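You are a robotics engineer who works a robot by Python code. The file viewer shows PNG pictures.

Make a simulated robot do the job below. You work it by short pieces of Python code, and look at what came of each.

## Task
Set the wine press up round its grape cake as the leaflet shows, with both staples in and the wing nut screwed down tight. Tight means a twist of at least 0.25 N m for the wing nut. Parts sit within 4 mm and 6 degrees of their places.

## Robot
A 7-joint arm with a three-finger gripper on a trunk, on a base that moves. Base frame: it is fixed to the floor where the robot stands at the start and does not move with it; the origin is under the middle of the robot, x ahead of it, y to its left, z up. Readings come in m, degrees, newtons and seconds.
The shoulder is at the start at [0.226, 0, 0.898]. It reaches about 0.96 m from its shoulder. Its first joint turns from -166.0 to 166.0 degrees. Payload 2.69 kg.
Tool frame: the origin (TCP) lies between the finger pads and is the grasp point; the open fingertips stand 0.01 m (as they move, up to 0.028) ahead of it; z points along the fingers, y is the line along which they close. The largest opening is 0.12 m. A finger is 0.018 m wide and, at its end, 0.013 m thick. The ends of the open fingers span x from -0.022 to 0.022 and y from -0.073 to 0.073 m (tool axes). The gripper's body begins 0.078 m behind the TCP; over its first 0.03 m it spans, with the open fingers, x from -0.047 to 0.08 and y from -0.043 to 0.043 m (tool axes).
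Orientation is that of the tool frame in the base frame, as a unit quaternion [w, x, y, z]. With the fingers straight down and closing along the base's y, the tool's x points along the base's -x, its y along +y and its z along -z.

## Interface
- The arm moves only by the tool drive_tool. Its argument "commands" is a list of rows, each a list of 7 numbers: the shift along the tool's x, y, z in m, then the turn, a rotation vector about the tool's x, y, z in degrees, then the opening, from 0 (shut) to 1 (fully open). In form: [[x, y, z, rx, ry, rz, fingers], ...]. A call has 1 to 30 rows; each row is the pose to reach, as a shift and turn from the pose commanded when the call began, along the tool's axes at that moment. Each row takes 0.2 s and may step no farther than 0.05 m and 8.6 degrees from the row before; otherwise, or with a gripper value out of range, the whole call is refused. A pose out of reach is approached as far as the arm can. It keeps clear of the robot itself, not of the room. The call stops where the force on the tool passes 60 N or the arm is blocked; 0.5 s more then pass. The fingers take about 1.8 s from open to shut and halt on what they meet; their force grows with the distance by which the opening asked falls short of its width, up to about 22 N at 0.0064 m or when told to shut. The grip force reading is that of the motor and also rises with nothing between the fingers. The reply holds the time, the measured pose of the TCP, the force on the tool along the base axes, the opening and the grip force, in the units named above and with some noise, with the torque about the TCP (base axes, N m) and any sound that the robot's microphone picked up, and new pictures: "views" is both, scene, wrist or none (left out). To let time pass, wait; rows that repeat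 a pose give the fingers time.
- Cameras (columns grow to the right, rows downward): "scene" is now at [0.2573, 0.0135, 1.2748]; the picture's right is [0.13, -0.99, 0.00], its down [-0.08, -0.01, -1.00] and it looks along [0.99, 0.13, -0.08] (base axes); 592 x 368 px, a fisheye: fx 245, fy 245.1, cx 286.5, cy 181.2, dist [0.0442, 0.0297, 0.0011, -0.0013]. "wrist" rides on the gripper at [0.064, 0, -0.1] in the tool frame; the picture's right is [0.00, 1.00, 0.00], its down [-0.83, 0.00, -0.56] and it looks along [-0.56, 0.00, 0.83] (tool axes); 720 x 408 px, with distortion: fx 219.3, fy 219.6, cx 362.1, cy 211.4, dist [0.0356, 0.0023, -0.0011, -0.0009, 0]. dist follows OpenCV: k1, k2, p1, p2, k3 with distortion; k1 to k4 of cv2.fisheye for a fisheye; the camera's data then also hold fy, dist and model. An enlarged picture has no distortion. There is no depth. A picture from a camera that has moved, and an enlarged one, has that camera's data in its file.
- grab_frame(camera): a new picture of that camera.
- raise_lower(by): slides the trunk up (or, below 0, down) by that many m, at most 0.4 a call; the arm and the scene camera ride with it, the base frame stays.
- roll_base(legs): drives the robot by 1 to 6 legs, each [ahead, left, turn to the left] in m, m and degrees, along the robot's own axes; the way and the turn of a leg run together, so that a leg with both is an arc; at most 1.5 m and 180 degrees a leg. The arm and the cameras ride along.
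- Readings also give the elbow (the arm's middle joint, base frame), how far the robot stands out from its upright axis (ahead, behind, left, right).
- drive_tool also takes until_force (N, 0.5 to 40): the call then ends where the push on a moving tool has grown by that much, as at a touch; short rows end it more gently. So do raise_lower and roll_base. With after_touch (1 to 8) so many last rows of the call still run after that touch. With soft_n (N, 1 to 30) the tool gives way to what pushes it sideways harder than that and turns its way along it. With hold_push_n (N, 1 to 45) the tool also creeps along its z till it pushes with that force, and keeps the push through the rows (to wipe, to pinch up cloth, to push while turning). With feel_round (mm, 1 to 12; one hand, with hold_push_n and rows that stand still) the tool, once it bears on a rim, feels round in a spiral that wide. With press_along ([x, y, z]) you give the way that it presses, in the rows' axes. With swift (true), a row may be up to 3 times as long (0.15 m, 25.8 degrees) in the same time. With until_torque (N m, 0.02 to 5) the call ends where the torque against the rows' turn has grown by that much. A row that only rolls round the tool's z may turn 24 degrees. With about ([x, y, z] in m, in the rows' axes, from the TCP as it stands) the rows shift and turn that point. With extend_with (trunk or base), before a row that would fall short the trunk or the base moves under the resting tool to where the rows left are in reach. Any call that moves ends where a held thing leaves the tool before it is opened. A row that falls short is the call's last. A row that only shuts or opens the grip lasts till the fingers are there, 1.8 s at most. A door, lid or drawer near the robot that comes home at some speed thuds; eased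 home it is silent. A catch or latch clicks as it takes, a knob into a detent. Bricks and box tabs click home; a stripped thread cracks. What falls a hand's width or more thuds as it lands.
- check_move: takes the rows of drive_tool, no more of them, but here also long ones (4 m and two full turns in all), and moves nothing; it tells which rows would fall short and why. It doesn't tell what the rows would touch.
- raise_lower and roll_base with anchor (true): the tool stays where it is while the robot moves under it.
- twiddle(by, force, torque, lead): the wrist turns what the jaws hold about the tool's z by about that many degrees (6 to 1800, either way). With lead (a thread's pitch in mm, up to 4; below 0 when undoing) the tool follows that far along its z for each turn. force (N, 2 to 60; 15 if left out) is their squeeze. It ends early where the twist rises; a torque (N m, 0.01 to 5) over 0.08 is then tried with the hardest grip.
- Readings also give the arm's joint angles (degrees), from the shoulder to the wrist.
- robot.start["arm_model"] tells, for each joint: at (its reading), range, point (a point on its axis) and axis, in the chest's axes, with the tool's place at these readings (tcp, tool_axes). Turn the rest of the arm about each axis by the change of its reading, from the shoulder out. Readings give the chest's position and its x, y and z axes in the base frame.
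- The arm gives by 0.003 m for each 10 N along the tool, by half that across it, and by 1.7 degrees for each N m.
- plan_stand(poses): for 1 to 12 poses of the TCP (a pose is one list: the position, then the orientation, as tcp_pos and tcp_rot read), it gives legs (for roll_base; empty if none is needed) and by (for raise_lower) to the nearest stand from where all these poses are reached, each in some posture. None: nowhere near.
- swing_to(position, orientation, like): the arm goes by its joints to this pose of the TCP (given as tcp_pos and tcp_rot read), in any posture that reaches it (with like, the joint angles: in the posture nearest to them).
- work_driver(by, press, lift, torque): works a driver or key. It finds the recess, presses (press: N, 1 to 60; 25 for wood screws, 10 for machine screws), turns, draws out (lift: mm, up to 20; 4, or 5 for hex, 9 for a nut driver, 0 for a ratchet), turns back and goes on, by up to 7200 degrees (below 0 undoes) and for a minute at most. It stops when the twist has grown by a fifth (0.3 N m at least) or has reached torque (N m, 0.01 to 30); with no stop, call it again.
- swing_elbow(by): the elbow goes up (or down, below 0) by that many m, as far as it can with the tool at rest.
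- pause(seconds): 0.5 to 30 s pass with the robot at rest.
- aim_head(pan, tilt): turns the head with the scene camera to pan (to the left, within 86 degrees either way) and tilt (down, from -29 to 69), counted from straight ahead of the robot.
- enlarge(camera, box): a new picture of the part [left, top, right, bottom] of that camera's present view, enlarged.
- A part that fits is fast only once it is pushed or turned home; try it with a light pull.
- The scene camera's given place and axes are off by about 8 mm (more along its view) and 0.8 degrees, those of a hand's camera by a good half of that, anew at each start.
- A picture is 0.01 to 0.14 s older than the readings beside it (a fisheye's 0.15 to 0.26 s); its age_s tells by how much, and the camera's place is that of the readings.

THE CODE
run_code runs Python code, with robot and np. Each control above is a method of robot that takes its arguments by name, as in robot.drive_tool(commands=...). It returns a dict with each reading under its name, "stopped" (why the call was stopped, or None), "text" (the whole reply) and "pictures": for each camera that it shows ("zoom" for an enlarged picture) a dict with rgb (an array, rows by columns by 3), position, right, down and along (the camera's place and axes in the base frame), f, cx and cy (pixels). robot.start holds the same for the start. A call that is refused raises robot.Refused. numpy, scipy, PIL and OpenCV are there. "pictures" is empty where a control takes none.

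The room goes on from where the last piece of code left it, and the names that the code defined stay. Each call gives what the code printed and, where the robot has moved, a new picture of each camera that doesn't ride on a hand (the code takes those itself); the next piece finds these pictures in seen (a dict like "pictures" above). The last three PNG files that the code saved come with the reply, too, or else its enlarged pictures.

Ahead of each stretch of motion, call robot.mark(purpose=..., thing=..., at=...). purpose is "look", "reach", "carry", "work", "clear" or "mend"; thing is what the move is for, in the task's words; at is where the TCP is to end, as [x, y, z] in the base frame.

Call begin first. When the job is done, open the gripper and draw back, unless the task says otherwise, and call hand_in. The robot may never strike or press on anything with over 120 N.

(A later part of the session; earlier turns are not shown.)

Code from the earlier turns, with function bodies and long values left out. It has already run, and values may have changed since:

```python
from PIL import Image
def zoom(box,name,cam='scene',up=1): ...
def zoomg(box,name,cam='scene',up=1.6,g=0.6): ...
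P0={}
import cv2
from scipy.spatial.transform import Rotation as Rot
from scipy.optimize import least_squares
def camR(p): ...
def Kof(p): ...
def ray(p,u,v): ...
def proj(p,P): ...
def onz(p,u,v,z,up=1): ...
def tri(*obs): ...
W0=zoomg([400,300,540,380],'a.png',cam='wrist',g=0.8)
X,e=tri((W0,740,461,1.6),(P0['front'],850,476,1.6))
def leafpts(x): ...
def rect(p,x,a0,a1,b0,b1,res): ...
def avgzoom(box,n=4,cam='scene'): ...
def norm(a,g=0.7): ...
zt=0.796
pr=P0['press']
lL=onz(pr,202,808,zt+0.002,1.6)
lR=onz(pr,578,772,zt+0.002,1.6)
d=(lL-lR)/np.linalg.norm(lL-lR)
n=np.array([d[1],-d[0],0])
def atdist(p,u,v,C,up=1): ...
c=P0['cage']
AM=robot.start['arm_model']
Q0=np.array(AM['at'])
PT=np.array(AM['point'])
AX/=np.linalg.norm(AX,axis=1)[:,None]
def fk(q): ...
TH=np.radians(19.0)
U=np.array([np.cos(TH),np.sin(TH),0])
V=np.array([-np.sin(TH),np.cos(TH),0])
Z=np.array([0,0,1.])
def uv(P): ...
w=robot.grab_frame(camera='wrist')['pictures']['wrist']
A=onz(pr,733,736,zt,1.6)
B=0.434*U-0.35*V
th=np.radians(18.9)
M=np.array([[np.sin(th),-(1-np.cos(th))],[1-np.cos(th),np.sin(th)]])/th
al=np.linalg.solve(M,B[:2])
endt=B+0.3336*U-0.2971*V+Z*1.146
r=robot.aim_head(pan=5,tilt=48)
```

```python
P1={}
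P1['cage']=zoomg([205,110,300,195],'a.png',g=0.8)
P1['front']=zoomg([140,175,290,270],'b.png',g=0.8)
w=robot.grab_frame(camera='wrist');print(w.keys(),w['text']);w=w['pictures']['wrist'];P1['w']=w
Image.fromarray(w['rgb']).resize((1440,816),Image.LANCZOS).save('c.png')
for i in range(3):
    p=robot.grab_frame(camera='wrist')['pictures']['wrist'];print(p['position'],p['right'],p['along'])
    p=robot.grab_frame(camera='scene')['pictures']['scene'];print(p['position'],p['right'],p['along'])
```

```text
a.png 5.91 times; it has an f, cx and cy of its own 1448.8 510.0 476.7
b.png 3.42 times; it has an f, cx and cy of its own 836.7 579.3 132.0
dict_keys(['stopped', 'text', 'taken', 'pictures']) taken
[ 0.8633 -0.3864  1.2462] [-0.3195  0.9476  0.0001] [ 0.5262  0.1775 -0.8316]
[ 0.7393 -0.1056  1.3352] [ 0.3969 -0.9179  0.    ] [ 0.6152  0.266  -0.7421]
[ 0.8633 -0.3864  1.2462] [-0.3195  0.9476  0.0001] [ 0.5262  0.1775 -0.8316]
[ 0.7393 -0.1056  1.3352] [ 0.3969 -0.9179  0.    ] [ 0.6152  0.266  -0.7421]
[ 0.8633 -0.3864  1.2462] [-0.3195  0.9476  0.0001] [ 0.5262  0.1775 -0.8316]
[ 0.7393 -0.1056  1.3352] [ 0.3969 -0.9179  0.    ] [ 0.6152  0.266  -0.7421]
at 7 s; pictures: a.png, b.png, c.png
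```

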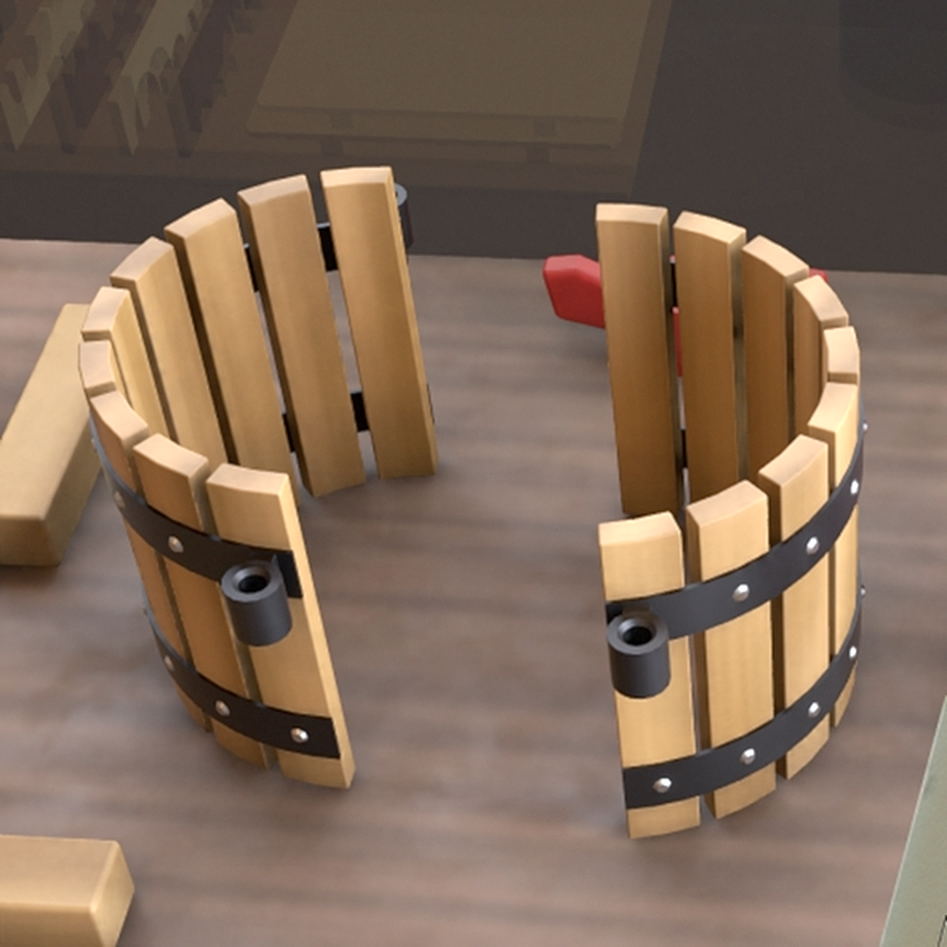

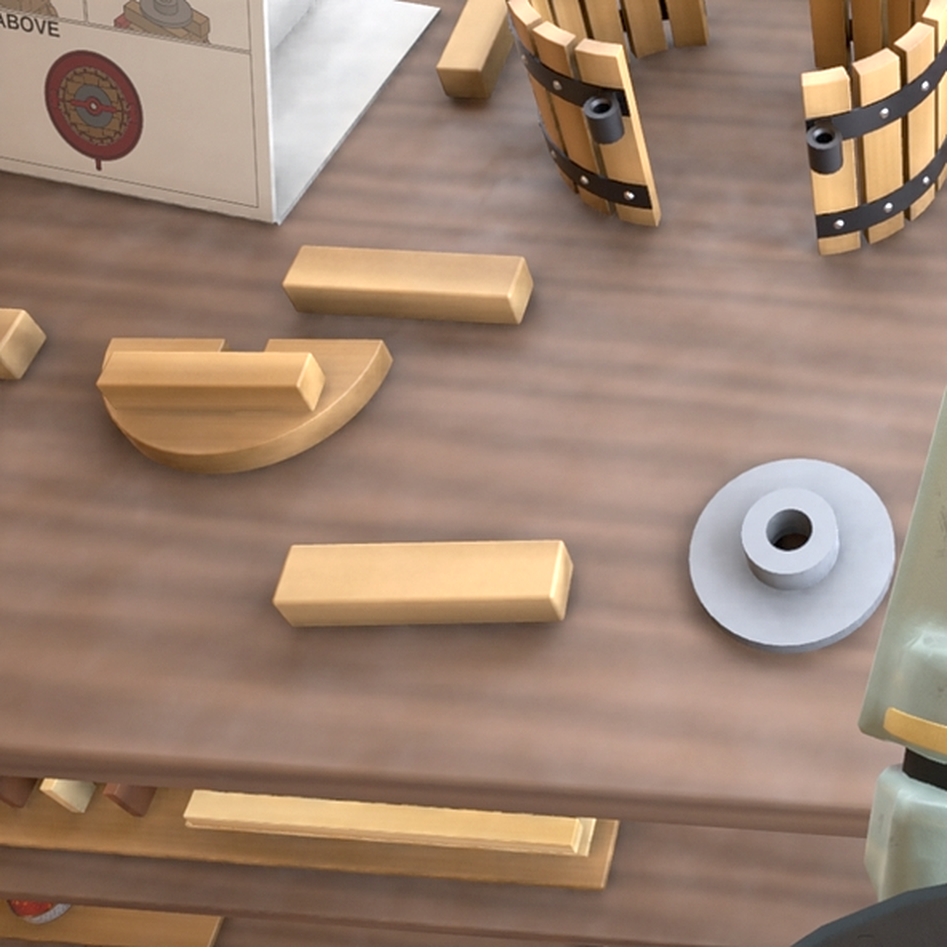

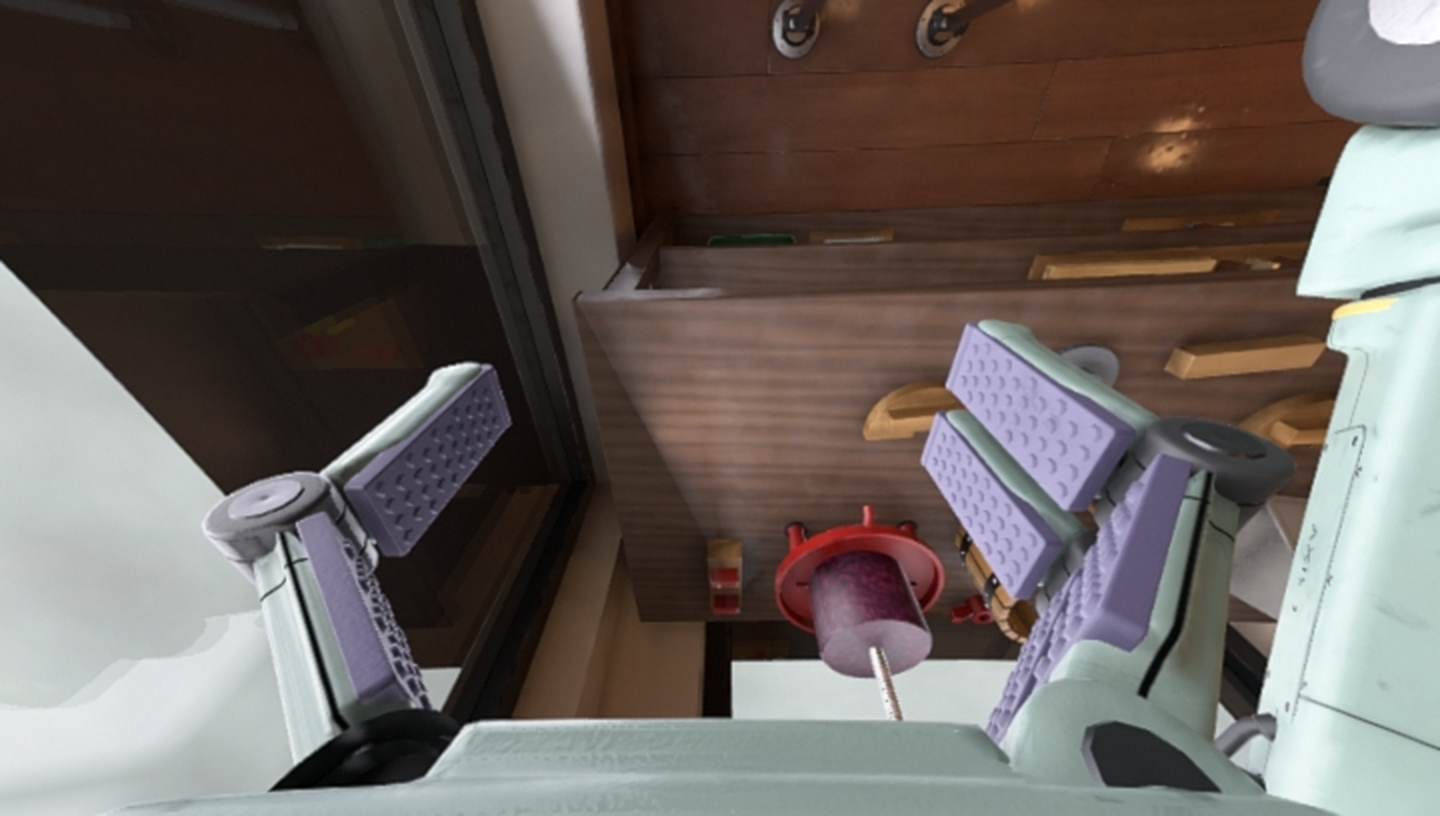

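```python
import time
P1['wpress']=zoomg([345,245,500,355],'a.png',cam='wrist',g=0.7,up=2)
P1['wfront']=zoomg([425,155,670,230],'b.png',cam='wrist',g=0.7,up=2)
P1['leaf']=zoomg([85,80,200,185],'c.png',g=0.7)
for i in range(4):
    time.sleep(0.3)
    p=robot.grab_frame(camera='wrist')['pictures']['wrist'];print(repr(p['position'].tolist()),p['right'],p['along'])
    p=robot.grab_frame(camera='scene')['pictures']['scene'];print(p['position'],p['right'],p['along'])
print(robot.check_move(commands=[[0,0,0,0,0,0,1]]))
print(r['tcp_rot'],r['tcp_pos'])
```

```text
a.png 3.80 times; it has an f, cx and cy of its own 833.3 133.6 -126.3
b.png 3.18 times; it has an f, cx and cy of its own 697.6 -199.3 265.2
c.png 3.43 times; it has an f, cx and cy of its own 840.1 899.4 513.7
[0.8633, -0.3864, 1.2462] [-0.3195  0.9476  0.0001] [ 0.5262  0.1775 -0.8316]
[ 0.7393 -0.1056  1.3352] [ 0.3969 -0.9179  0.    ] [ 0.6152  0.266  -0.7421]
[0.8633, -0.3864, 1.2462] [-0.3195  0.9476  0.0001] [ 0.5262  0.1775 -0.8316]
[ 0.7393 -0.1056  1.3352] [ 0.3969 -0.9179  0.    ] [ 0.6152  0.266  -0.7421]
[0.8633, -0.3864, 1.2462] [-0.3195  0.9476  0.0001] [ 0.5262  0.1775 -0.8316]
[ 0.7393 -0.1056  1.3352] [ 0.3969 -0.9179  0.    ] [ 0.6152  0.266  -0.7421]
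[0.8633, -0.3864, 1.2462] [-0.3195  0.9476  0.0001] [ 0.5262  0.1775 -0.8316]
[ 0.7393 -0.1056  1.3352] [ 0.3969 -0.9179  0.    ] [ 0.6152  0.266  -0.7421]
{'stopped': None, 'text': 'every row is in reach', 'every row is in reach': '', 'pictures': {}}
[0.0, -0.159, 0.987, 0.0] [0.9243, -0.3662, 1.1468]
at 7 s; pictures: scene, a.png, b.png, c.png
```

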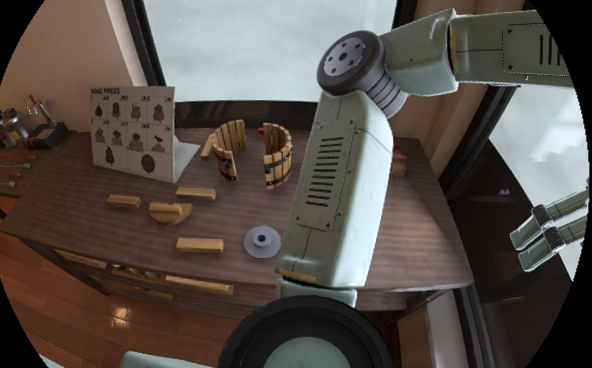

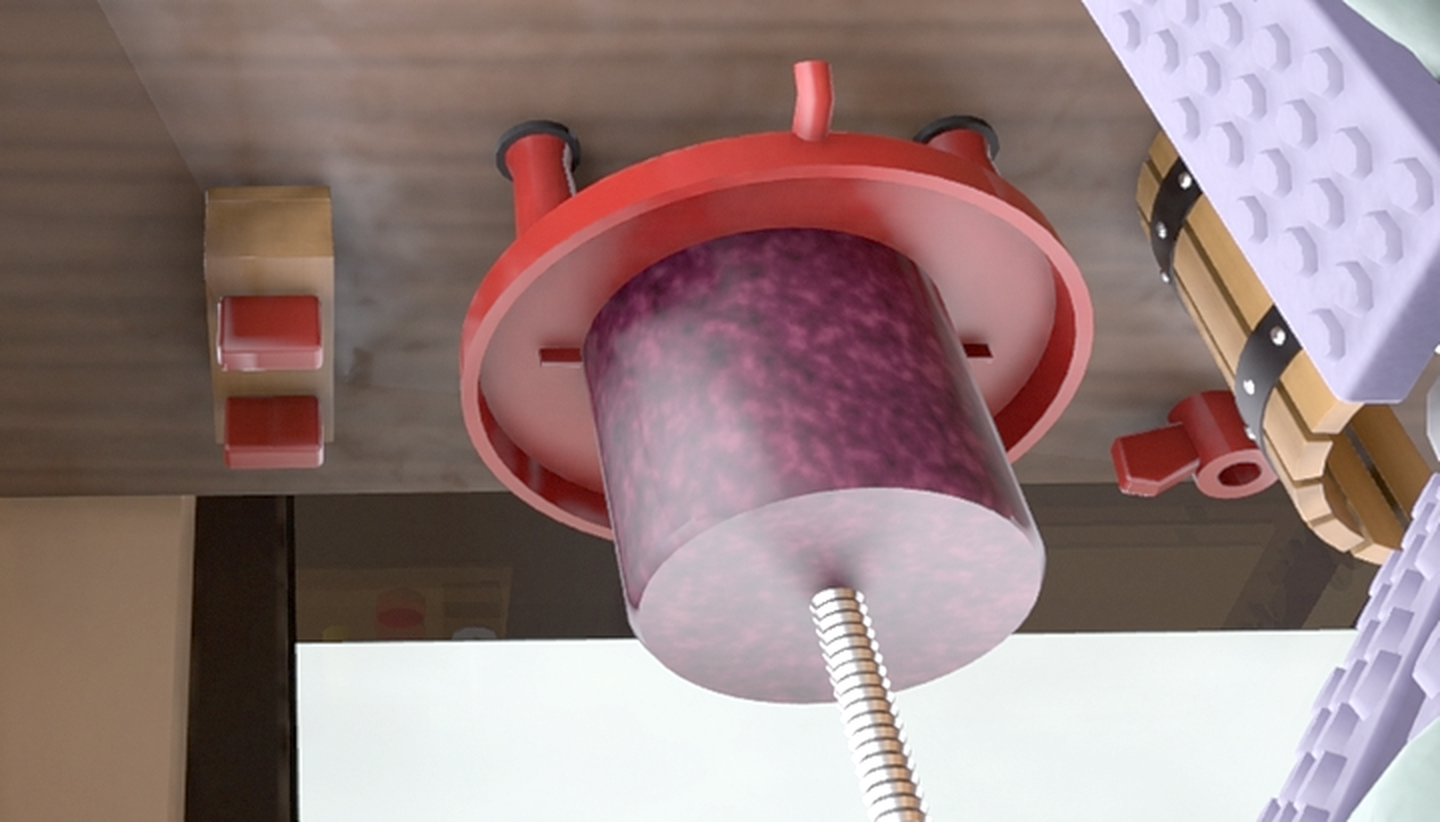

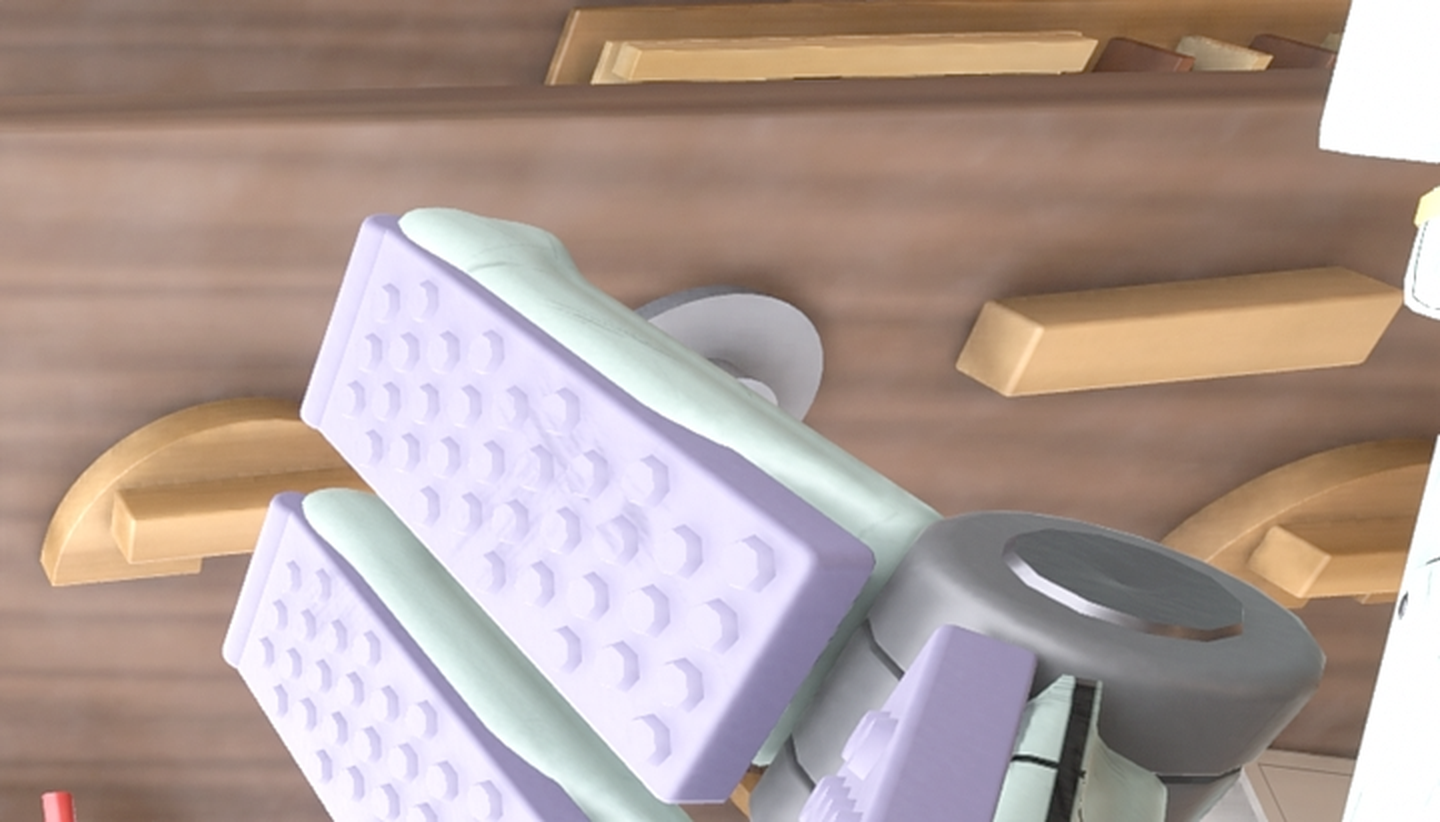

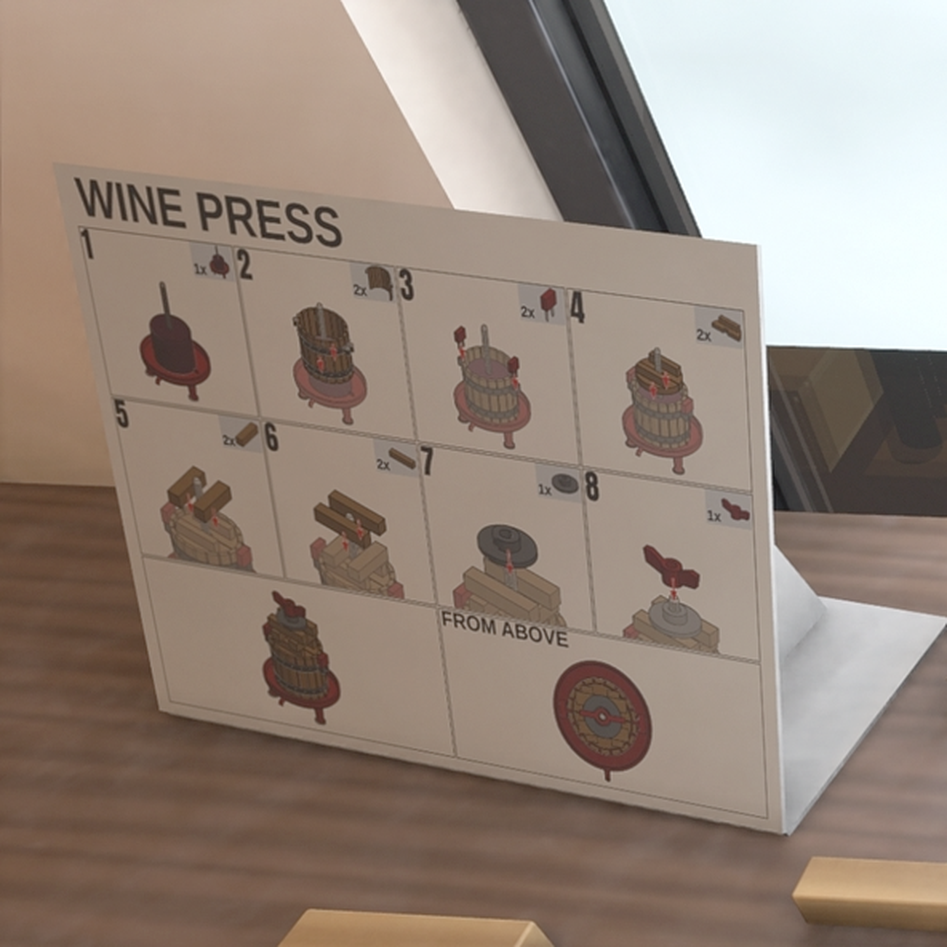

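```python
from scipy.ndimage import map_coordinates, gaussian_filter
PR={};SIG={};PRI={}
def setp(sig=None,**kw):
    for k,v in kw.items():
        PR[k]=float(v);PRI[k]=float(v)
        if sig is not None: SIG[k]=sig
for c_,st,sr in (('w',0.003,0.005),('s',0.006,0.009)):
    for i in range(3): setp(st,**{f'{c_}t{i}':0}); setp(sr,**{f'{c_}r{i}':0})
setp(0.02,zt=0.796)
setp(0.005,c_ri=0.069,c_ro=0.078,c_h=0.121,c_ex=0.011,c_ey=0.0905,c_er=0.008,c_ez=0.101,c_eh=0.018,c_hr=0.005)
setp(0.03,c_ha=np.radians(8.3),c_pa=np.radians(20))
setp(0.005,p_ro=0.113,p_ri=0.107,p_zr=0.072,p_zf=0.057,p_zb=0.051,p_rc=0.067,p_zc=0.154,p_rs=0.008,p_zs=0.286,p_rib=0.083,p_ribh=0.006,p_ribw=0.0015)
setp(0.005,b_l=0.115,b_w=0.026,b_h=0.024)
setp(0.005,d_r=0.043,d_h=0.007,d_hr=0.02,d_hh=0.024,d_ri=0.0095)
setp(0.005,h_r=0.066,h_t=0.014,h_cl=0.09,h_cw=0.02,h_ch=0.02,h_cx=0.03,h_x0=0.001)
setp(0.005,s_l=0.038,s_w=0.014,s_h=0.026,k_l=0.13,k_w=0.05,k_h=0.035)
setp(0.005,n_r=0.016,n_h=0.026,n_ri=0.008,n_l=0.052,n_t=0.01)
def Rz(a): c,s=np.cos(a),np.sin(a);return np.array([[c,-s,0],[s,c,0],[0,0,1.]])
def e_line(a,b,n):
    a=np.array(a,float);b=np.array(b,float);t=np.linspace(0.15,0.85,n)[:,None] if n<6 else np.linspace(0.07,0.93,n)[:,None]
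    return a+(b-a)*t,np.tile((b-a)/np.linalg.norm(b-a),(n,1))
def e_arc(cx,cy,r,z,n,a0=0,a1=2*np.pi):
    a=a0+(a1-a0)*(np.arange(n)+.5)/n
    return np.c_[cx+r*np.cos(a),cy+r*np.sin(a),np.full(n,z)],np.c_[-np.sin(a),np.cos(a),np.zeros(n)]
def e_sil(cx,cy,r,z0,z1,cam,n):
    d=cam[:2]-[cx,cy];D=np.hypot(*d);a=np.arctan2(d[1],d[0]);b=np.arccos(min(r/D,1));o=[]
    for s in (-1,1):
        x,y=cx+r*np.cos(a+s*b),cy+r*np.sin(a+s*b);o.append(e_line([x,y,z0],[x,y,z1],n))
    return o
def e_box(x0,x1,y0,y1,z0,z1,n=(4,4,3)):
    o=[]
    for y in (y0,y1):
        for z in (z0,z1): o.append(e_line([x0,y,z],[x1,y,z],n[0]))
    for x in (x0,x1):
        for z in (z0,z1): o.append(e_line([x,y0,z],[x,y1,z],n[1]))
        if n[2]:
            for y in (y0,y1): o.append(e_line([x,y,z0],[x,y,z1],n[2]))
    return o
def in_box(P,x0,x1,y0,y1,z0,z1,m=1e-4): return (P[...,0]>x0+m)&(P[...,0]<x1-m)&(P[...,1]>y0+m)&(P[...,1]<y1-m)&(P[...,2]>z0+m)&(P[...,2]<z1-m)
def in_cyl(P,cx,cy,r0,r1,z0,z1,m=1e-4):
    r=np.hypot(P[...,0]-cx,P[...,1]-cy);return (r>r0+m)&(r<r1-m)&(P[...,2]>z0+m)&(P[...,2]<z1-m)
def m_cage(q,cam):
    o=[]
    for k in range(-4,5):
        a0,a1=k*q['c_pa']-q['c_ha'],k*q['c_pa']+q['c_ha']
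        for r in (q['c_ri'],q['c_ro']):
            o+=[e_arc(0,0,r,q['c_h'],4,a0+.02,a1-.02),e_arc(0,0,r,0,3,a0+.02,a1-.02)]
            for a in (a0,a1): o.append(e_line([r*np.cos(a),r*np.sin(a),0.03],[r*np.cos(a),r*np.sin(a),0.128],4))
    for s in (-1,1):
        o+=[e_arc(q['c_ex'],s*q['c_ey'],q['c_er'],q['c_ez'],16),e_arc(q['c_ex'],s*q['c_ey'],q['c_hr'],q['c_ez'],12),e_arc(q['c_ex'],s*q['c_ey'],q['c_er'],q['c_ez']-q['c_eh'],12)]+e_sil(q['c_ex'],s*q['c_ey'],q['c_er'],q['c_ez']-q['c_eh'],q['c_ez'],cam,4)
    return o
def i_cage(q,P):
    o=in_cyl(P,0,0,q['c_ri'],q['c_ro'],0,q['c_h'])&(P[...,0]>0.0025)
    for s in (-1,1): o|=in_cyl(P,q['c_ex'],s*q['c_ey'],-1,q['c_er'],q['c_ez']-q['c_eh'],q['c_ez'])
    return o
def m_press(q,cam):
    o=[e_arc(0,0,q['p_ro'],q['p_zr'],60),e_arc(0,0,q['p_ri'],q['p_zr'],60),e_arc(0,0,q['p_rc'],q['p_zf'],40),e_arc(0,0,q['p_rc'],q['p_zc'],50)]
    o+=e_sil(0,0,q['p_rc'],q['p_zf'],q['p_zc'],cam,10)+e_sil(0,0,q['p_rs'],q['p_zc'],q['p_zs']-0.008,cam,16)
    for s in (-1,1):
        o+=e_box(-q['p_ribw'],q['p_ribw'],s*0.066,s*q['p_rib'],q['p_zf'],q['p_zf']+q['p_ribh'],(1,5,2))
    return o
def i_press(q,P): return in_cyl(P,0,0,q['p_ri'],q['p_ro'],q['p_zb'],q['p_zr'])|in_cyl(P,0,0,-1,q['p_ro'],q['p_zb'],q['p_zf'])|in_cyl(P,0,0,-1,q['p_rc'],q['p_zb'],q['p_zc'])|in_cyl(P,0,0,-1,q['p_rs'],q['p_zb'],q['p_zs'])
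def m_block(q,cam): return e_box(-q['b_l']/2,q['b_l']/2,-q['b_w']/2,q['b_w']/2,0,q['b_h'],(14,5,4))
def i_block(q,P): return in_box(P,-q['b_l']/2,q['b_l']/2,-q['b_w']/2,q['b_w']/2,0,q['b_h'])
def m_disc(q,cam): return [e_arc(0,0,q['d_r'],0,30),e_arc(0,0,q['d_r'],q['d_h'],40),e_arc(0,0,q['d_hr'],q['d_h'],24),e_arc(0,0,q['d_hr'],q['d_hh'],30),e_arc(0,0,q['d_ri'],q['d_hh'],24)]+e_sil(0,0,q['d_hr'],q['d_h'],q['d_hh'],cam,3)
def i_disc(q,P): return in_cyl(P,0,0,q['d_ri'],q['d_r'],0,q['d_h'])|in_cyl(P,0,0,q['d_ri'],q['d_hr'],0,q['d_hh'])
def cleat(q): return (q['h_cx']-q['h_cw']/2,q['h_cx']+q['h_cw']/2,-q['h_cl']/2,q['h_cl']/2,q['h_t'],q['h_t']+q['h_ch'])
def m_half(q,cam):
    o=e_box(*cleat(q),(4,12,3))
    for z in (0,q['h_t']):
        o.append(e_arc(0,0,q['h_r'],z,30,-1.5,1.5))
        for s in (-1,1): o.append(e_line([q['h_x0'],s*0.011,z],[q['h_x0'],s*q['h_r'],z],8))
    return o
def i_half(q,P): return in_box(P,*cleat(q))|(in_cyl(P,0,0,0.01,q['h_r'],0,q['h_t'])&(P[...,0]>q['h_x0']+1e-4))
def m_staple(q,cam): return e_box(-q['s_w']/2,q['s_w']/2,-q['s_l']/2,q['s_l']/2,0,q['s_h'],(4,8,6))
def i_staple(q,P): return in_box(P,-q['s_w']/2,q['s_w']/2,-q['s_l']/2,q['s_l']/2,0,q['s_h'])
def m_nut(q,cam): return [e_arc(0,0,q['n_r'],0,24),e_arc(0,0,q['n_r'],q['n_h'],24),e_arc(0,0,q['n_ri'],q['n_h'],24)]
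def i_nut(q,P): return in_cyl(P,0,0,q['n_ri'],q['n_r'],0,q['n_h'])|(in_box(P,-q['n_l'],q['n_l'],-q['n_t']/2,q['n_t']/2,0.008,0.028)&(abs(P[...,0])>q['n_r']))
MOD={'cage':(m_cage,i_cage),'press':(m_press,i_press),'block':(m_block,i_block),'disc':(m_disc,i_disc),'half':(m_half,i_half),'staple':(m_staple,i_staple),'nut':(m_nut,i_nut)}
INST={}
def inst(name,kind,x,y,z,yaw,frame='table',rx=0,ry=0):
    INST[name]=(kind,frame);setp(0.05,**{name+'.x':x,name+'.y':y,name+'.z':z});setp(0.5,**{name+'.a':np.radians(yaw),name+'.rx':rx,name+'.ry':ry})
FL=np.diag([-1.,1,-1])
def ipose(name,q=None,view=None):
    q=q or PR
    R=Rz(q[name+'.a'])
    if q[name+'.rx'] or q[name+'.ry']: R=Rot.from_rotvec([q[name+'.rx'],q[name+'.ry'],0]).as_matrix()@R
    t=np.array([q[name+'.x'],q[name+'.y'],q[name+'.z']])
    if INST[name][1]=='table': return R,t+[0,0,q['zt']]
    Rt,tt=view['tcp'];Rt=Rt@FL   # hand frame: x = way the camera looks, y = tool y, z up
    return Rt@R,tt+Rt@t
def fixcam(p,q=None):
    q=q or PR;c=p['cam'];R=p['R0'];t=np.array(p['position'])+R@[q[c+'t0'],q[c+'t1'],q[c+'t2']]
    return R@Rot.from_rotvec([q[c+'r0'],q[c+'r1'],q[c+'r2']]).as_matrix(),t
def fx(p):
    R,t=fixcam(p);o=dict(p);o['position']=t;o['right'],o['down'],o['along']=R.T;return o
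def pj(p,Rt,P):
    X=(P-Rt[1])@Rt[0];return np.c_[X[:,0]/X[:,2]*p['f']+p['cx'],X[:,1]/X[:,2]*p['f']+p['cy']]
def mk(p,cam,objs,occ=(),tcp=None,up=1.6):
    p['cam']=cam;p['R0']=camR(p);p['objs']=list(objs);p['occ']=list(occ);p['tcp']=tcp;p['m']={};p['pts']=[];p['up']=up;p.setdefault('mask',[]);return p
def samples(p,name,q,Rt):
    R,t=ipose(name,q,p);E=MOD[INST[name][0]][0](q,(Rt[1]-t)@R)
    return np.vstack([e[0] for e in E])@R.T+t,np.vstack([e[1] for e in E])@R.T
def robotmask(p):
    a=gaussian_filter(p['rgb'].astype(float),(1.5,1.5,0));r_,g_,b_=a[...,0],a[...,1],a[...,2]
    m=((b_>g_*1.12)&(b_>r_*1.03)&(b_>45))|((g_>r_*1.02)&(g_>b_*1.0)&(g_>45))
    m=cv2.morphologyEx(m.astype(np.uint8),cv2.MORPH_OPEN,np.ones((5,5),np.uint8))
    if p.get('nomask'): m[:]=0
    for poly in p['mask']: cv2.fillPoly(m,[(np.array(poly)/p['up']).astype(np.int32)],1)
    return cv2.dilate(m,np.ones((9,9),np.uint8))>0
def visible(p,P,Rt):
    xy=pj(p,Rt,P);H,W=p['rgb'].shape[:2]
    ok=(xy[:,0]>4)&(xy[:,0]<W-5)&(xy[:,1]>4)&(xy[:,1]<H-5)&(((P-Rt[1])@Rt[0])[:,2]>0.02)
    m=robotmask(p);i=np.where(ok)[0];ok[i]=~m[xy[i,1].astype(int),xy[i,0].astype(int)]
    i=np.where(ok)[0];d=Rt[1]-P[i];D=np.linalg.norm(d,axis=1)[:,None];d/=D
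    s=np.r_[np.arange(0.001,0.02,0.001),np.arange(0.02,0.3,0.003)]
    S=P[i][:,None]+d[:,None]*np.minimum(s[None],D)[...,None]
    for n in p['objs']+p['occ']:
        R,t=ipose(n,PR,p);ok[i]&=~MOD[INST[n][0]][1](PR,(S-t)@R).any(1)
    return ok
def match(p,w=5,thr=2.0):
    Rt=fixcam(p);im=gaussian_filter(255*(p['rgb']/255.)**0.8,(0.7,0.7,0));p['m']={}
    for n in p['objs']:
        P,T=samples(p,n,PR,Rt);ok=visible(p,P,Rt);i=np.where(ok)[0]
        if not len(i): continue
        xy=pj(p,Rt,P[i]);t=pj(p,Rt,P[i]+T[i]*1e-4)-xy;t/=np.linalg.norm(t,axis=1)[:,None]+1e-12;nn=np.c_[-t[:,1],t[:,0]]
        s=np.arange(-w-1,w+1.01,0.25);k=np.arange(-2,2.1,1)
        G=xy[:,None,None]+nn[:,None,None]*s[None,:,None,None]+t[:,None,None]*k[None,None,:,None]
        pf=np.stack([map_coordinates(im[...,c],[G[...,1],G[...,0]],order=1,mode='nearest').mean(2) for c in range(3)],-1)
        g=np.linalg.norm(pf[:,4:]-pf[:,:-4],axis=-1);g=gaussian_filter(g,(0,1.2));sc=s[2:-2]
        pk=np.zeros_like(g,bool);pk[:,1:-1]=(g[:,1:-1]>=g[:,:-2])&(g[:,1:-1]>g[:,2:])
        sco=np.sqrt(g)*pk*np.exp(-0.5*(sc/(0.8*w))**2)*(g>thr);j=sco.argmax(1);a=np.arange(len(i));good=sco[a,j]>0
        j=np.clip(j,1,len(sc)-2);den=g[a,j-1]-2*g[a,j]+g[a,j+1];off=sc[j]+0.25*np.clip(0.5*(g[a,j-1]-g[a,j+1])/np.where(abs(den)<1e-9,1,den),-1,1)
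        if good.any(): p['m'][n]=(i[good],(xy+nn*off[:,None])[good],nn[good],np.clip(g[a,j]/8,0.3,1)[good])
def vres(p,q):
    Rt=fixcam(p,q);o=[np.zeros(0)]
    for n,(i,xy,nn,w_) in p['m'].items():
        P,_=samples(p,n,q,Rt);dist=np.linalg.norm(P[i]-Rt[1],axis=1);sg=np.hypot(0.5,0.0003*p['f']/dist)
        r=((pj(p,Rt,P[i])-xy)*nn).sum(1)/sg;o.append(0.5*w_*np.sign(r)*np.sqrt(np.log1p(r*r)))
    for n,f_,u_,v_ in p['pts']:
        R,t=ipose(n,q,p);P=(R@np.array(f_(q),float)+t)[None]
        o.append((pj(p,Rt,P)[0]-((np.array([u_,v_])+.5)/p['up']-.5))/p.get('psig',1.5))
    return np.concatenate(o)
def fit(views,free,verbose=True):
    free=list(dict.fromkeys(free));x0=np.array([PR[k] for k in free]);sg=np.array([SIG[k] for k in free]);pr_=np.array([PRI[k] for k in free])
    def f(d):
        q=dict(PR);x=x0+d*1e-3;q.update(zip(free,x));return np.concatenate([vres(p,q) for p in views]+[(x-pr_)/sg])
    s=least_squares(f,np.zeros(len(free)),method='lm',max_nfev=12*(len(free)+1),ftol=1e-4)
    PR.update(zip(free,x0+s.x*1e-3));sd=np.sqrt(np.diag(np.linalg.pinv(s.jac.T@s.jac)))
    if verbose: print('n',len(s.fun),'rms',round(float(np.sqrt(np.mean(s.fun**2))),3),'|',', '.join((f'{k}={np.degrees(PR[k]):.2f}°±{np.degrees(e*1e-3):.2f}' if (k.endswith(('.a','.rx','.ry','_ha','_pa')) or k[:2] in('wr','sr')) else f'{k}={PR[k]*1e3:.1f}±{e:.1f}') for k,e in zip(free,sd)))
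def refine(views,free,ws=(8,4,3)):
    for j,w_ in enumerate(ws):
        for p in views: match(p,w_)
        fit(views,free,j==len(ws)-1)
def show(p,name,g=0.75):
    up=p['up'];im=np.array(Image.fromarray(norm(p['rgb'].astype(float),g)).resize((int(p['rgb'].shape[1]*up),int(p['rgb'].shape[0]*up)),Image.LANCZOS));Rt=fixcam(p)
    for n in p['objs']:
        P,_=samples(p,n,PR,Rt);ok=visible(p,P,Rt)
        for x,y in (pj(p,Rt,P[ok])+.5)*up-.5: cv2.circle(im,(int(x*16),int(y*16)),24,(0,255,0),-1,cv2.LINE_AA,4)
    Image.fromarray(im).save(name)
def keys(*pre): return [k for k in PR if k.startswith(pre) and '.' not in k]
def xya(*ns): return [n+s for n in ns for s in ('.x','.y','.a')]
CW=[f'w{a}{i}' for a in 'tr' for i in range(3)];CS=[f's{a}{i}' for a in 'tr' for i in range(3)]
inst('press','press',1.2994,-0.0445,0,19);inst('cL','cage',1.18,0.25,0,109);inst('cR','cage',1.2,0.17,0,-61)
inst('bB','block',0.887,0.197,0,114);inst('bC','block',1.028,0.31,0,103);inst('disc','disc',0.958,0.064,0,0)
a0=mk(P0['cage'],'s',['cL','cR']);a1=mk(P1['cage'],'s',['cL','cR']);f0=mk(P0['front'],'s',['bB','bC','disc']);f1=mk(P1['front'],'s',['bB','bC','disc'])
p0=mk(P0['press'],'s',['press']);p1=mk(P1['wpress'],'w',['press','cR'],up=2);wf=mk(P1['wfront'],'w',['bB','disc'],up=2);w0=mk(W0,'w',['disc'])
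def cc(s,r,top): return lambda q:[0.0022,s*q[r],q['c_h']*top]
a0['pts']=[('cL',cc(1,'c_ro',0),385,823),('cL',cc(1,'c_ro',1),383,408),('cL',cc(-1,'c_ro',1),332,218),('cR',cc(-1,'c_ro',0),707,816),('cR',cc(-1,'c_ro',1),710,403),('cR',cc(1,'c_ri',0),553,589),('cR',cc(1,'c_ro',1),547,221)]
a1['pts']=[('cL',cc(1,'c_ro',0),349,789),('cL',cc(1,'c_ri',1),289,474),('cL',cc(-1,'c_ro',1),390,166),('cL',cc(-1,'c_ri',0),433,475),('cR',cc(-1,'c_ro',0),630,839),('cR',cc(-1,'c_ri',1),599,523),('cR',cc(1,'c_ro',1),597,204)]
def bc(sx,sy,t): return lambda q:[sx*q['b_l']/2,sy*q['b_w']/2,t*q['b_h']]
hub=lambda q:[0,0,q['d_hh']]
f0['pts']=[('bB',bc(1,1,0),546,598),('bB',bc(-1,1,0),725,561),('bB',bc(-1,-1,1),718,505),('bC',bc(-1,1,0),619,435),('bC',bc(1,-1,1),466,407),('disc',hub,850,476)]
f1['pts']=[('bB',bc(1,1,0),293,627),('bB',bc(-1,1,0),563,622),('bB',bc(-1,-1,1),562,539),('bB',bc(1,-1,1),291,545),('bC',bc(-1,1,0),521,324),('bC',bc(1,-1,1),301,245),('disc',hub,790,529)]
wf['pts']=[('bB',bc(-1,1,0),988,300),('bB',bc(-1,-1,0),956,369),('bB',bc(-1,-1,1),1010,398),('bB',bc(1,-1,1),1363,363),('bB',bc(1,1,0),1343,267)]
w0['pts']=[('disc',hub,740,461)]
p0['pts']=[('press',lambda q:[0,0,q['p_zc']],357,384),('press',lambda q:[0,0,q['p_zs']],362,70),('press',lambda q:[-q['p_ribw'],q['p_rib'],q['p_zf']],161,626),('press',lambda q:[-q['p_ribw'],-q['p_rib'],q['p_zf']],538,597)]
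p1['pts']=[('press',lambda q:[0,0,q['p_zc']],837,601),('press',lambda q:[-q['p_ribw'],q['p_rib'],q['p_zf']],988,344),('press',lambda q:[-q['p_ribw'],-q['p_rib'],q['p_zf']],540,348)]
VW=[a0,a1,f0,f1,p0,p1,wf,w0]
for p in (a0,a1,f0,f1,p0): p['nomask']=True
fit(VW,CW+CS+['zt','c_ri','c_ro','c_h','b_l','b_w','b_h','d_hh','p_zc','p_zs','p_zf','p_rib','disc.x','disc.y']+xya('press','cL','cR','bB','bC'))
show(a1,'a.png');show(p1,'b.png');show(f1,'c.png')
```

```text
n 121 rms 0.353 | wt0=-0.9±2.7, wt1=-0.9±2.5, wt2=0.8±2.2, wr0=-0.02°±0.19, wr1=-0.06°±0.20, wr2=-0.08°±0.15, st0=-5.9±3.4, st1=1.8±3.0, st2=-3.6±2.4, sr0=-0.18°±0.16, sr1=-0.63°±0.17, sr2=-0.37°±0.13, zt=781.8±2.3, c_ri=71.1±0.9, c_ro=80.6±0.8, c_h=123.9±0.6, b_l=118.0±0.8, b_w=27.2±0.7, b_h=22.8±0.8, d_hh=21.2±1.9, p_zc=155.9±1.3, p_zs=291.2±1.5, p_zf=56.5±1.4, p_rib=85.9±0.6, disc.x=973.4±2.8, disc.y=74.0±2.9, press.x=1323.8±2.8, press.y=-30.3±3.3, press.a=19.67°±0.67, cL.x=1193.1±2.7, cL.y=261.0±3.3, cL.a=110.20°±0.28, cR.x=1204.6±2.6, cR.y=183.6±3.2, cR.a=-61.97°±0.29, bB.x=890.0±2.3, bB.y=209.9±3.1, bB.a=115.18°±0.39, bC.x=1022.4±2.6, bC.y=324.8±3.4, bC.a=110.87°±0.94
at 7 s; pictures: a.png, b.png, c.png
```

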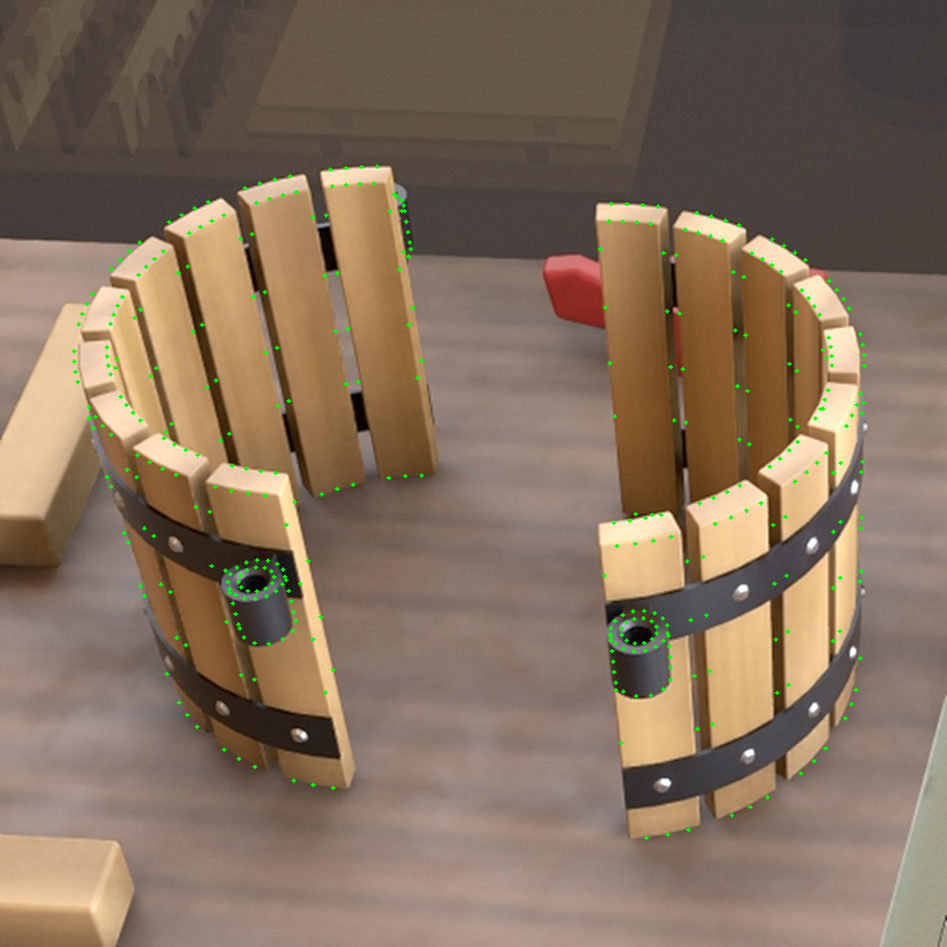

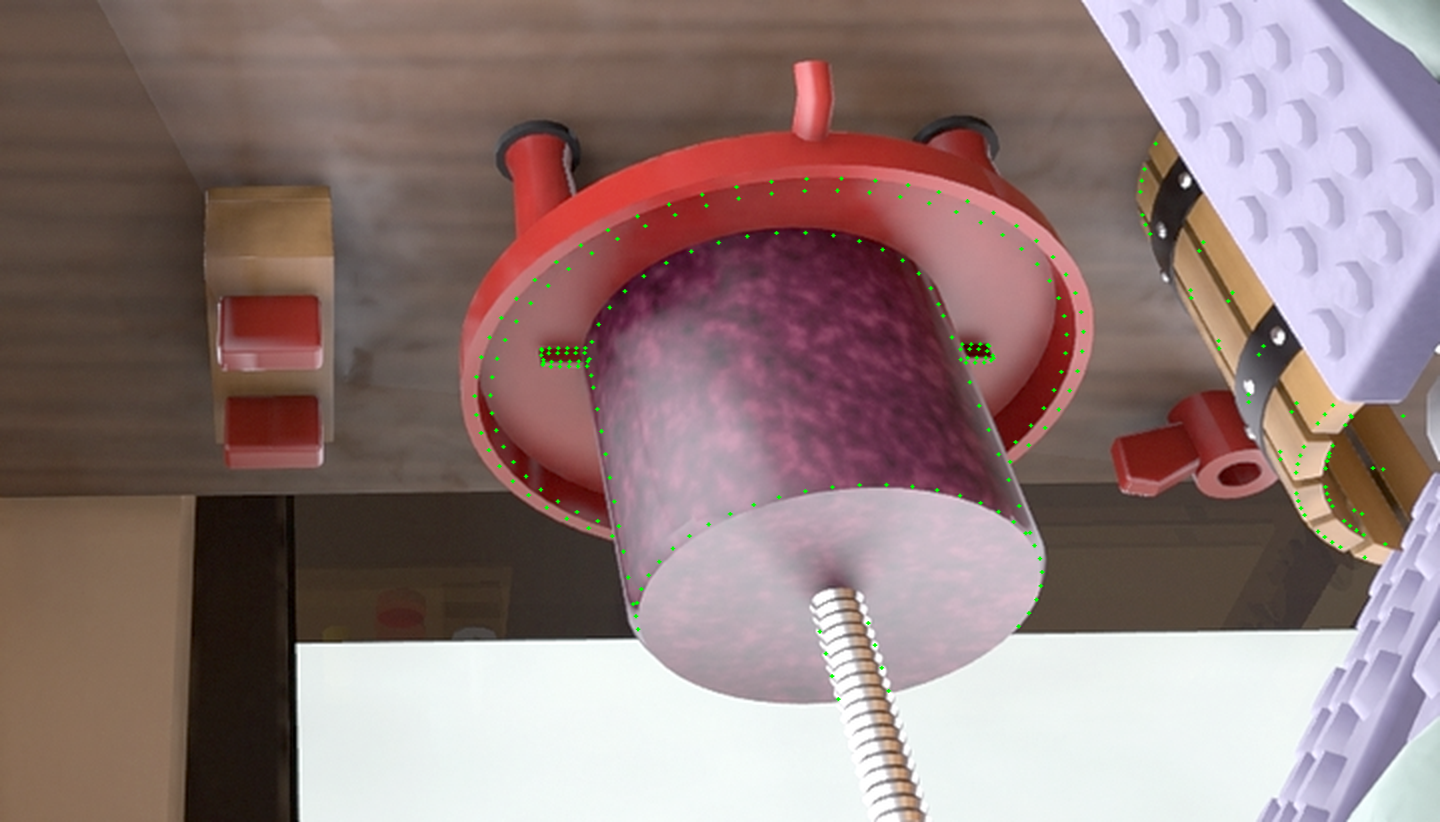

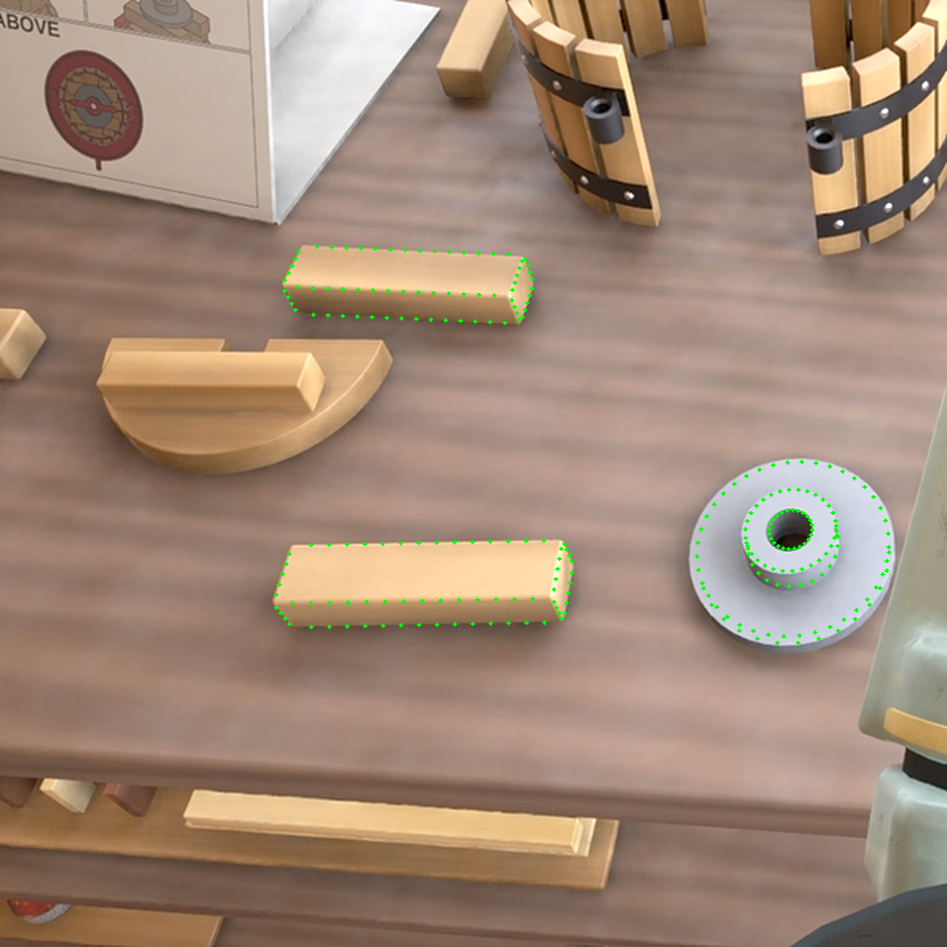

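```python
setp(p_ro=0.1175,p_ri=0.1115,p_zr=0.069,p_rc=0.0685,d_r=0.045,d_hh=0.023,c_ey=0.093,c_ez=0.102,p_ribh=0.005,h_r=0.068)
zt=PR['zt']
F1=fx(f1);F0=fx(f0);WF=fx(wf);PP=fx(p1)
A=onz(F1,383,339,zt+0.014,1.6);Bq=onz(F1,112,338,zt+0.014,1.6);print(A,Bq,np.linalg.norm(A-Bq));d=A-Bq
inst('hA','half',*((A+Bq)/2)[:2],0,np.degrees(np.arctan2(d[1],d[0]))-90)
def hc(sx,sy,t): return lambda q:[q['h_cx']+sx*q['h_cw']/2,sy*q['h_cl']/2,q['h_t']+t*q['h_ch']]
def he(sy,t): return lambda q:[q['h_x0'],sy*q['h_r'],t*q['h_t']]
f1['pts']+=[('hA',he(1,1),383,339),('hA',he(-1,1),112,338),('hA',he(1,0),393,360),('hA',hc(-1,1,1),311,351),('hA',hc(1,1,1),295,383),('hA',hc(1,1,0),311,411),('hA',hc(-1,1,0),326,379),('hA',hc(1,-1,1),97,383),('hA',hc(-1,-1,1),115,351)]
f0['pts']+=[('hA',he(1,1),543,445),('hA',hc(1,1,1),516,449),('hA',hc(1,1,0),516,474),('hA',hc(1,-1,0),375,502),('hA',hc(-1,-1,1),375,459),('hA',hc(-1,1,1),514,438)]
A=onz(WF,52,586,zt+0.014,2);Bq=onz(WF,201,573,zt+0.014,2);d=(A-Bq)/np.linalg.norm(A-Bq)
inst('hB','half',*(A-d*0.068)[:2],0,np.degrees(np.arctan2(d[1],d[0]))-90)
wf['pts']+=[('hB',he(1,1),52,586),('hB',he(1,0),40,558),('hB',hc(-1,1,1),128,563),('hB',hc(1,1,0),116,489),('hB',lambda q:[q['h_x0'],0.011,q['h_t']],201,573)]
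fit([f0,f1,wf],xya('hA','hB')+keys('h_'))
f0['objs'].append('hA');f1['objs'].append('hA');wf['objs'].append('hB')
print('nut',tri((fx(a0),541,388,1.6),(PP,1239,473,2)))
print('st1',tri((fx(p0),755,570,1.6),(PP,270,360,2)));print('st2',tri((fx(p0),680,520,1.6),(PP,275,459,2)))
print('holder top corner',tri((fx(p0),736,657,1.6),(PP,333,257,2)))
t0=time.time()
p1['nomask']=True;p1['mask']=[[(1080,0),(1345,402),(1440,402),(1440,0)],[(1440,470),(1250,822),(1440,822)]]
w0['objs']=[];wf['objs']=['bB','hB']
refine(VW,CW+CS+['zt','disc.x','disc.y']+keys('c_','p_','b_','d_','h_')+xya('press','cL','cR','bB','bC','hA','hB'),ws=(3,2))
print(time.time()-t0)
show(a1,'a.png');show(p1,'b.png');show(f1,'c.png')
```

```text
[0.987  0.3126 0.7958] [0.9323 0.4375 0.7958] 0.13644126995394776
n 89 rms 0.522 | hA.x=957.3±3.3, hA.y=372.3±1.6, hA.a=-156.59°±0.46, hB.x=1083.4±3.4, hB.y=-55.3±1.7, hB.a=-155.01°±1.29, h_r=68.0±0.6, h_t=17.7±0.9, h_cl=94.0±0.8, h_cw=18.4±0.9, h_ch=21.3±0.9, h_cx=31.9±3.5, h_x0=-0.8±3.5
nut (array([1.3697, 0.2392, 0.8083]), [0.0011, 0.0011])
st1 (array([ 1.3883, -0.2096,  0.8416]), [0.0003, 0.0003])
st2 (array([ 1.4491, -0.187 ,  0.8408]), [0.0001, 0.0001])
holder top corner (array([ 1.3529, -0.1958,  0.816 ]), [0.0001, 0.0001])
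n 2392 rms 0.317 | wt0=0.8±2.4, wt1=-0.6±1.4, wt2=3.3±1.0, wr0=-0.10°±0.08, wr1=0.11°±0.09, wr2=-0.12°±0.07, st0=-6.5±2.5, st1=1.2±1.2, st2=-5.0±0.6, sr0=-0.17°±0.04, sr1=-0.71°±0.05, sr2=-0.31°±0.04, zt=781.2±0.9, disc.x=972.0±1.0, disc.y=75.7±2.3, c_ri=71.1±0.2, c_ro=80.4±0.2, c_h=124.4±0.2, c_ex=11.5±0.2, c_ey=93.7±0.3, c_er=8.4±0.1, c_ez=103.4±0.2, c_eh=18.0±0.3, c_hr=5.3±0.2, c_ha=8.12°±0.07, c_pa=19.97°±0.03, p_ro=117.2±0.2, p_ri=110.9±0.2, p_zr=71.6±0.3, p_zf=57.3±0.3, p_zb=51.0±5.0, p_rc=68.5±0.2, p_zc=156.5±0.3, p_rs=8.5±0.2, p_zs=292.4±1.0, p_rib=86.1±0.3, p_ribh=6.1±0.3, p_ribw=0.0±0.2, b_l=118.5±0.3, b_w=27.0±0.2, b_h=23.1±0.2, d_r=46.2±0.1, d_h=7.2±0.3, d_hr=20.9±0.1, d_hh=23.3±0.3, d_ri=10.0±0.2, h_r=68.3±0.3, h_t=17.1±0.3, h_cl=94.1±0.4, h_cw=19.3±0.3, h_ch=22.1±0.3, h_cx=34.8±0.4, h_x0=1.2±0.5, press.x=1322.2±1.2, press.y=-28.2±2.4, press.a=19.65°±0.19, cL.x=1194.4±1.1, cL.y=263.4±2.4, cL.a=110.04°±0.08, cR.x=1205.3±1.0, cR.y=186.5±2.4, cR.a=-61.99°±0.09, bB.x=889.8±0.9, bB.y=212.7±2.3, bB.a=115.08°±0.16, bC.x=1022.7±1.0, bC.y=327.8±2.3, bC.a=110.33°±0.32, hA.x=959.5±1.1, hA.y=376.8±2.3, hA.a=-156.50°±0.22, hB.x=1085.9±1.1, hB.y=-50.7±2.4, hB.a=-154.58°±0.41
18.272160291671753
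at 7 s; pictures: a.png, b.png, c.png
```

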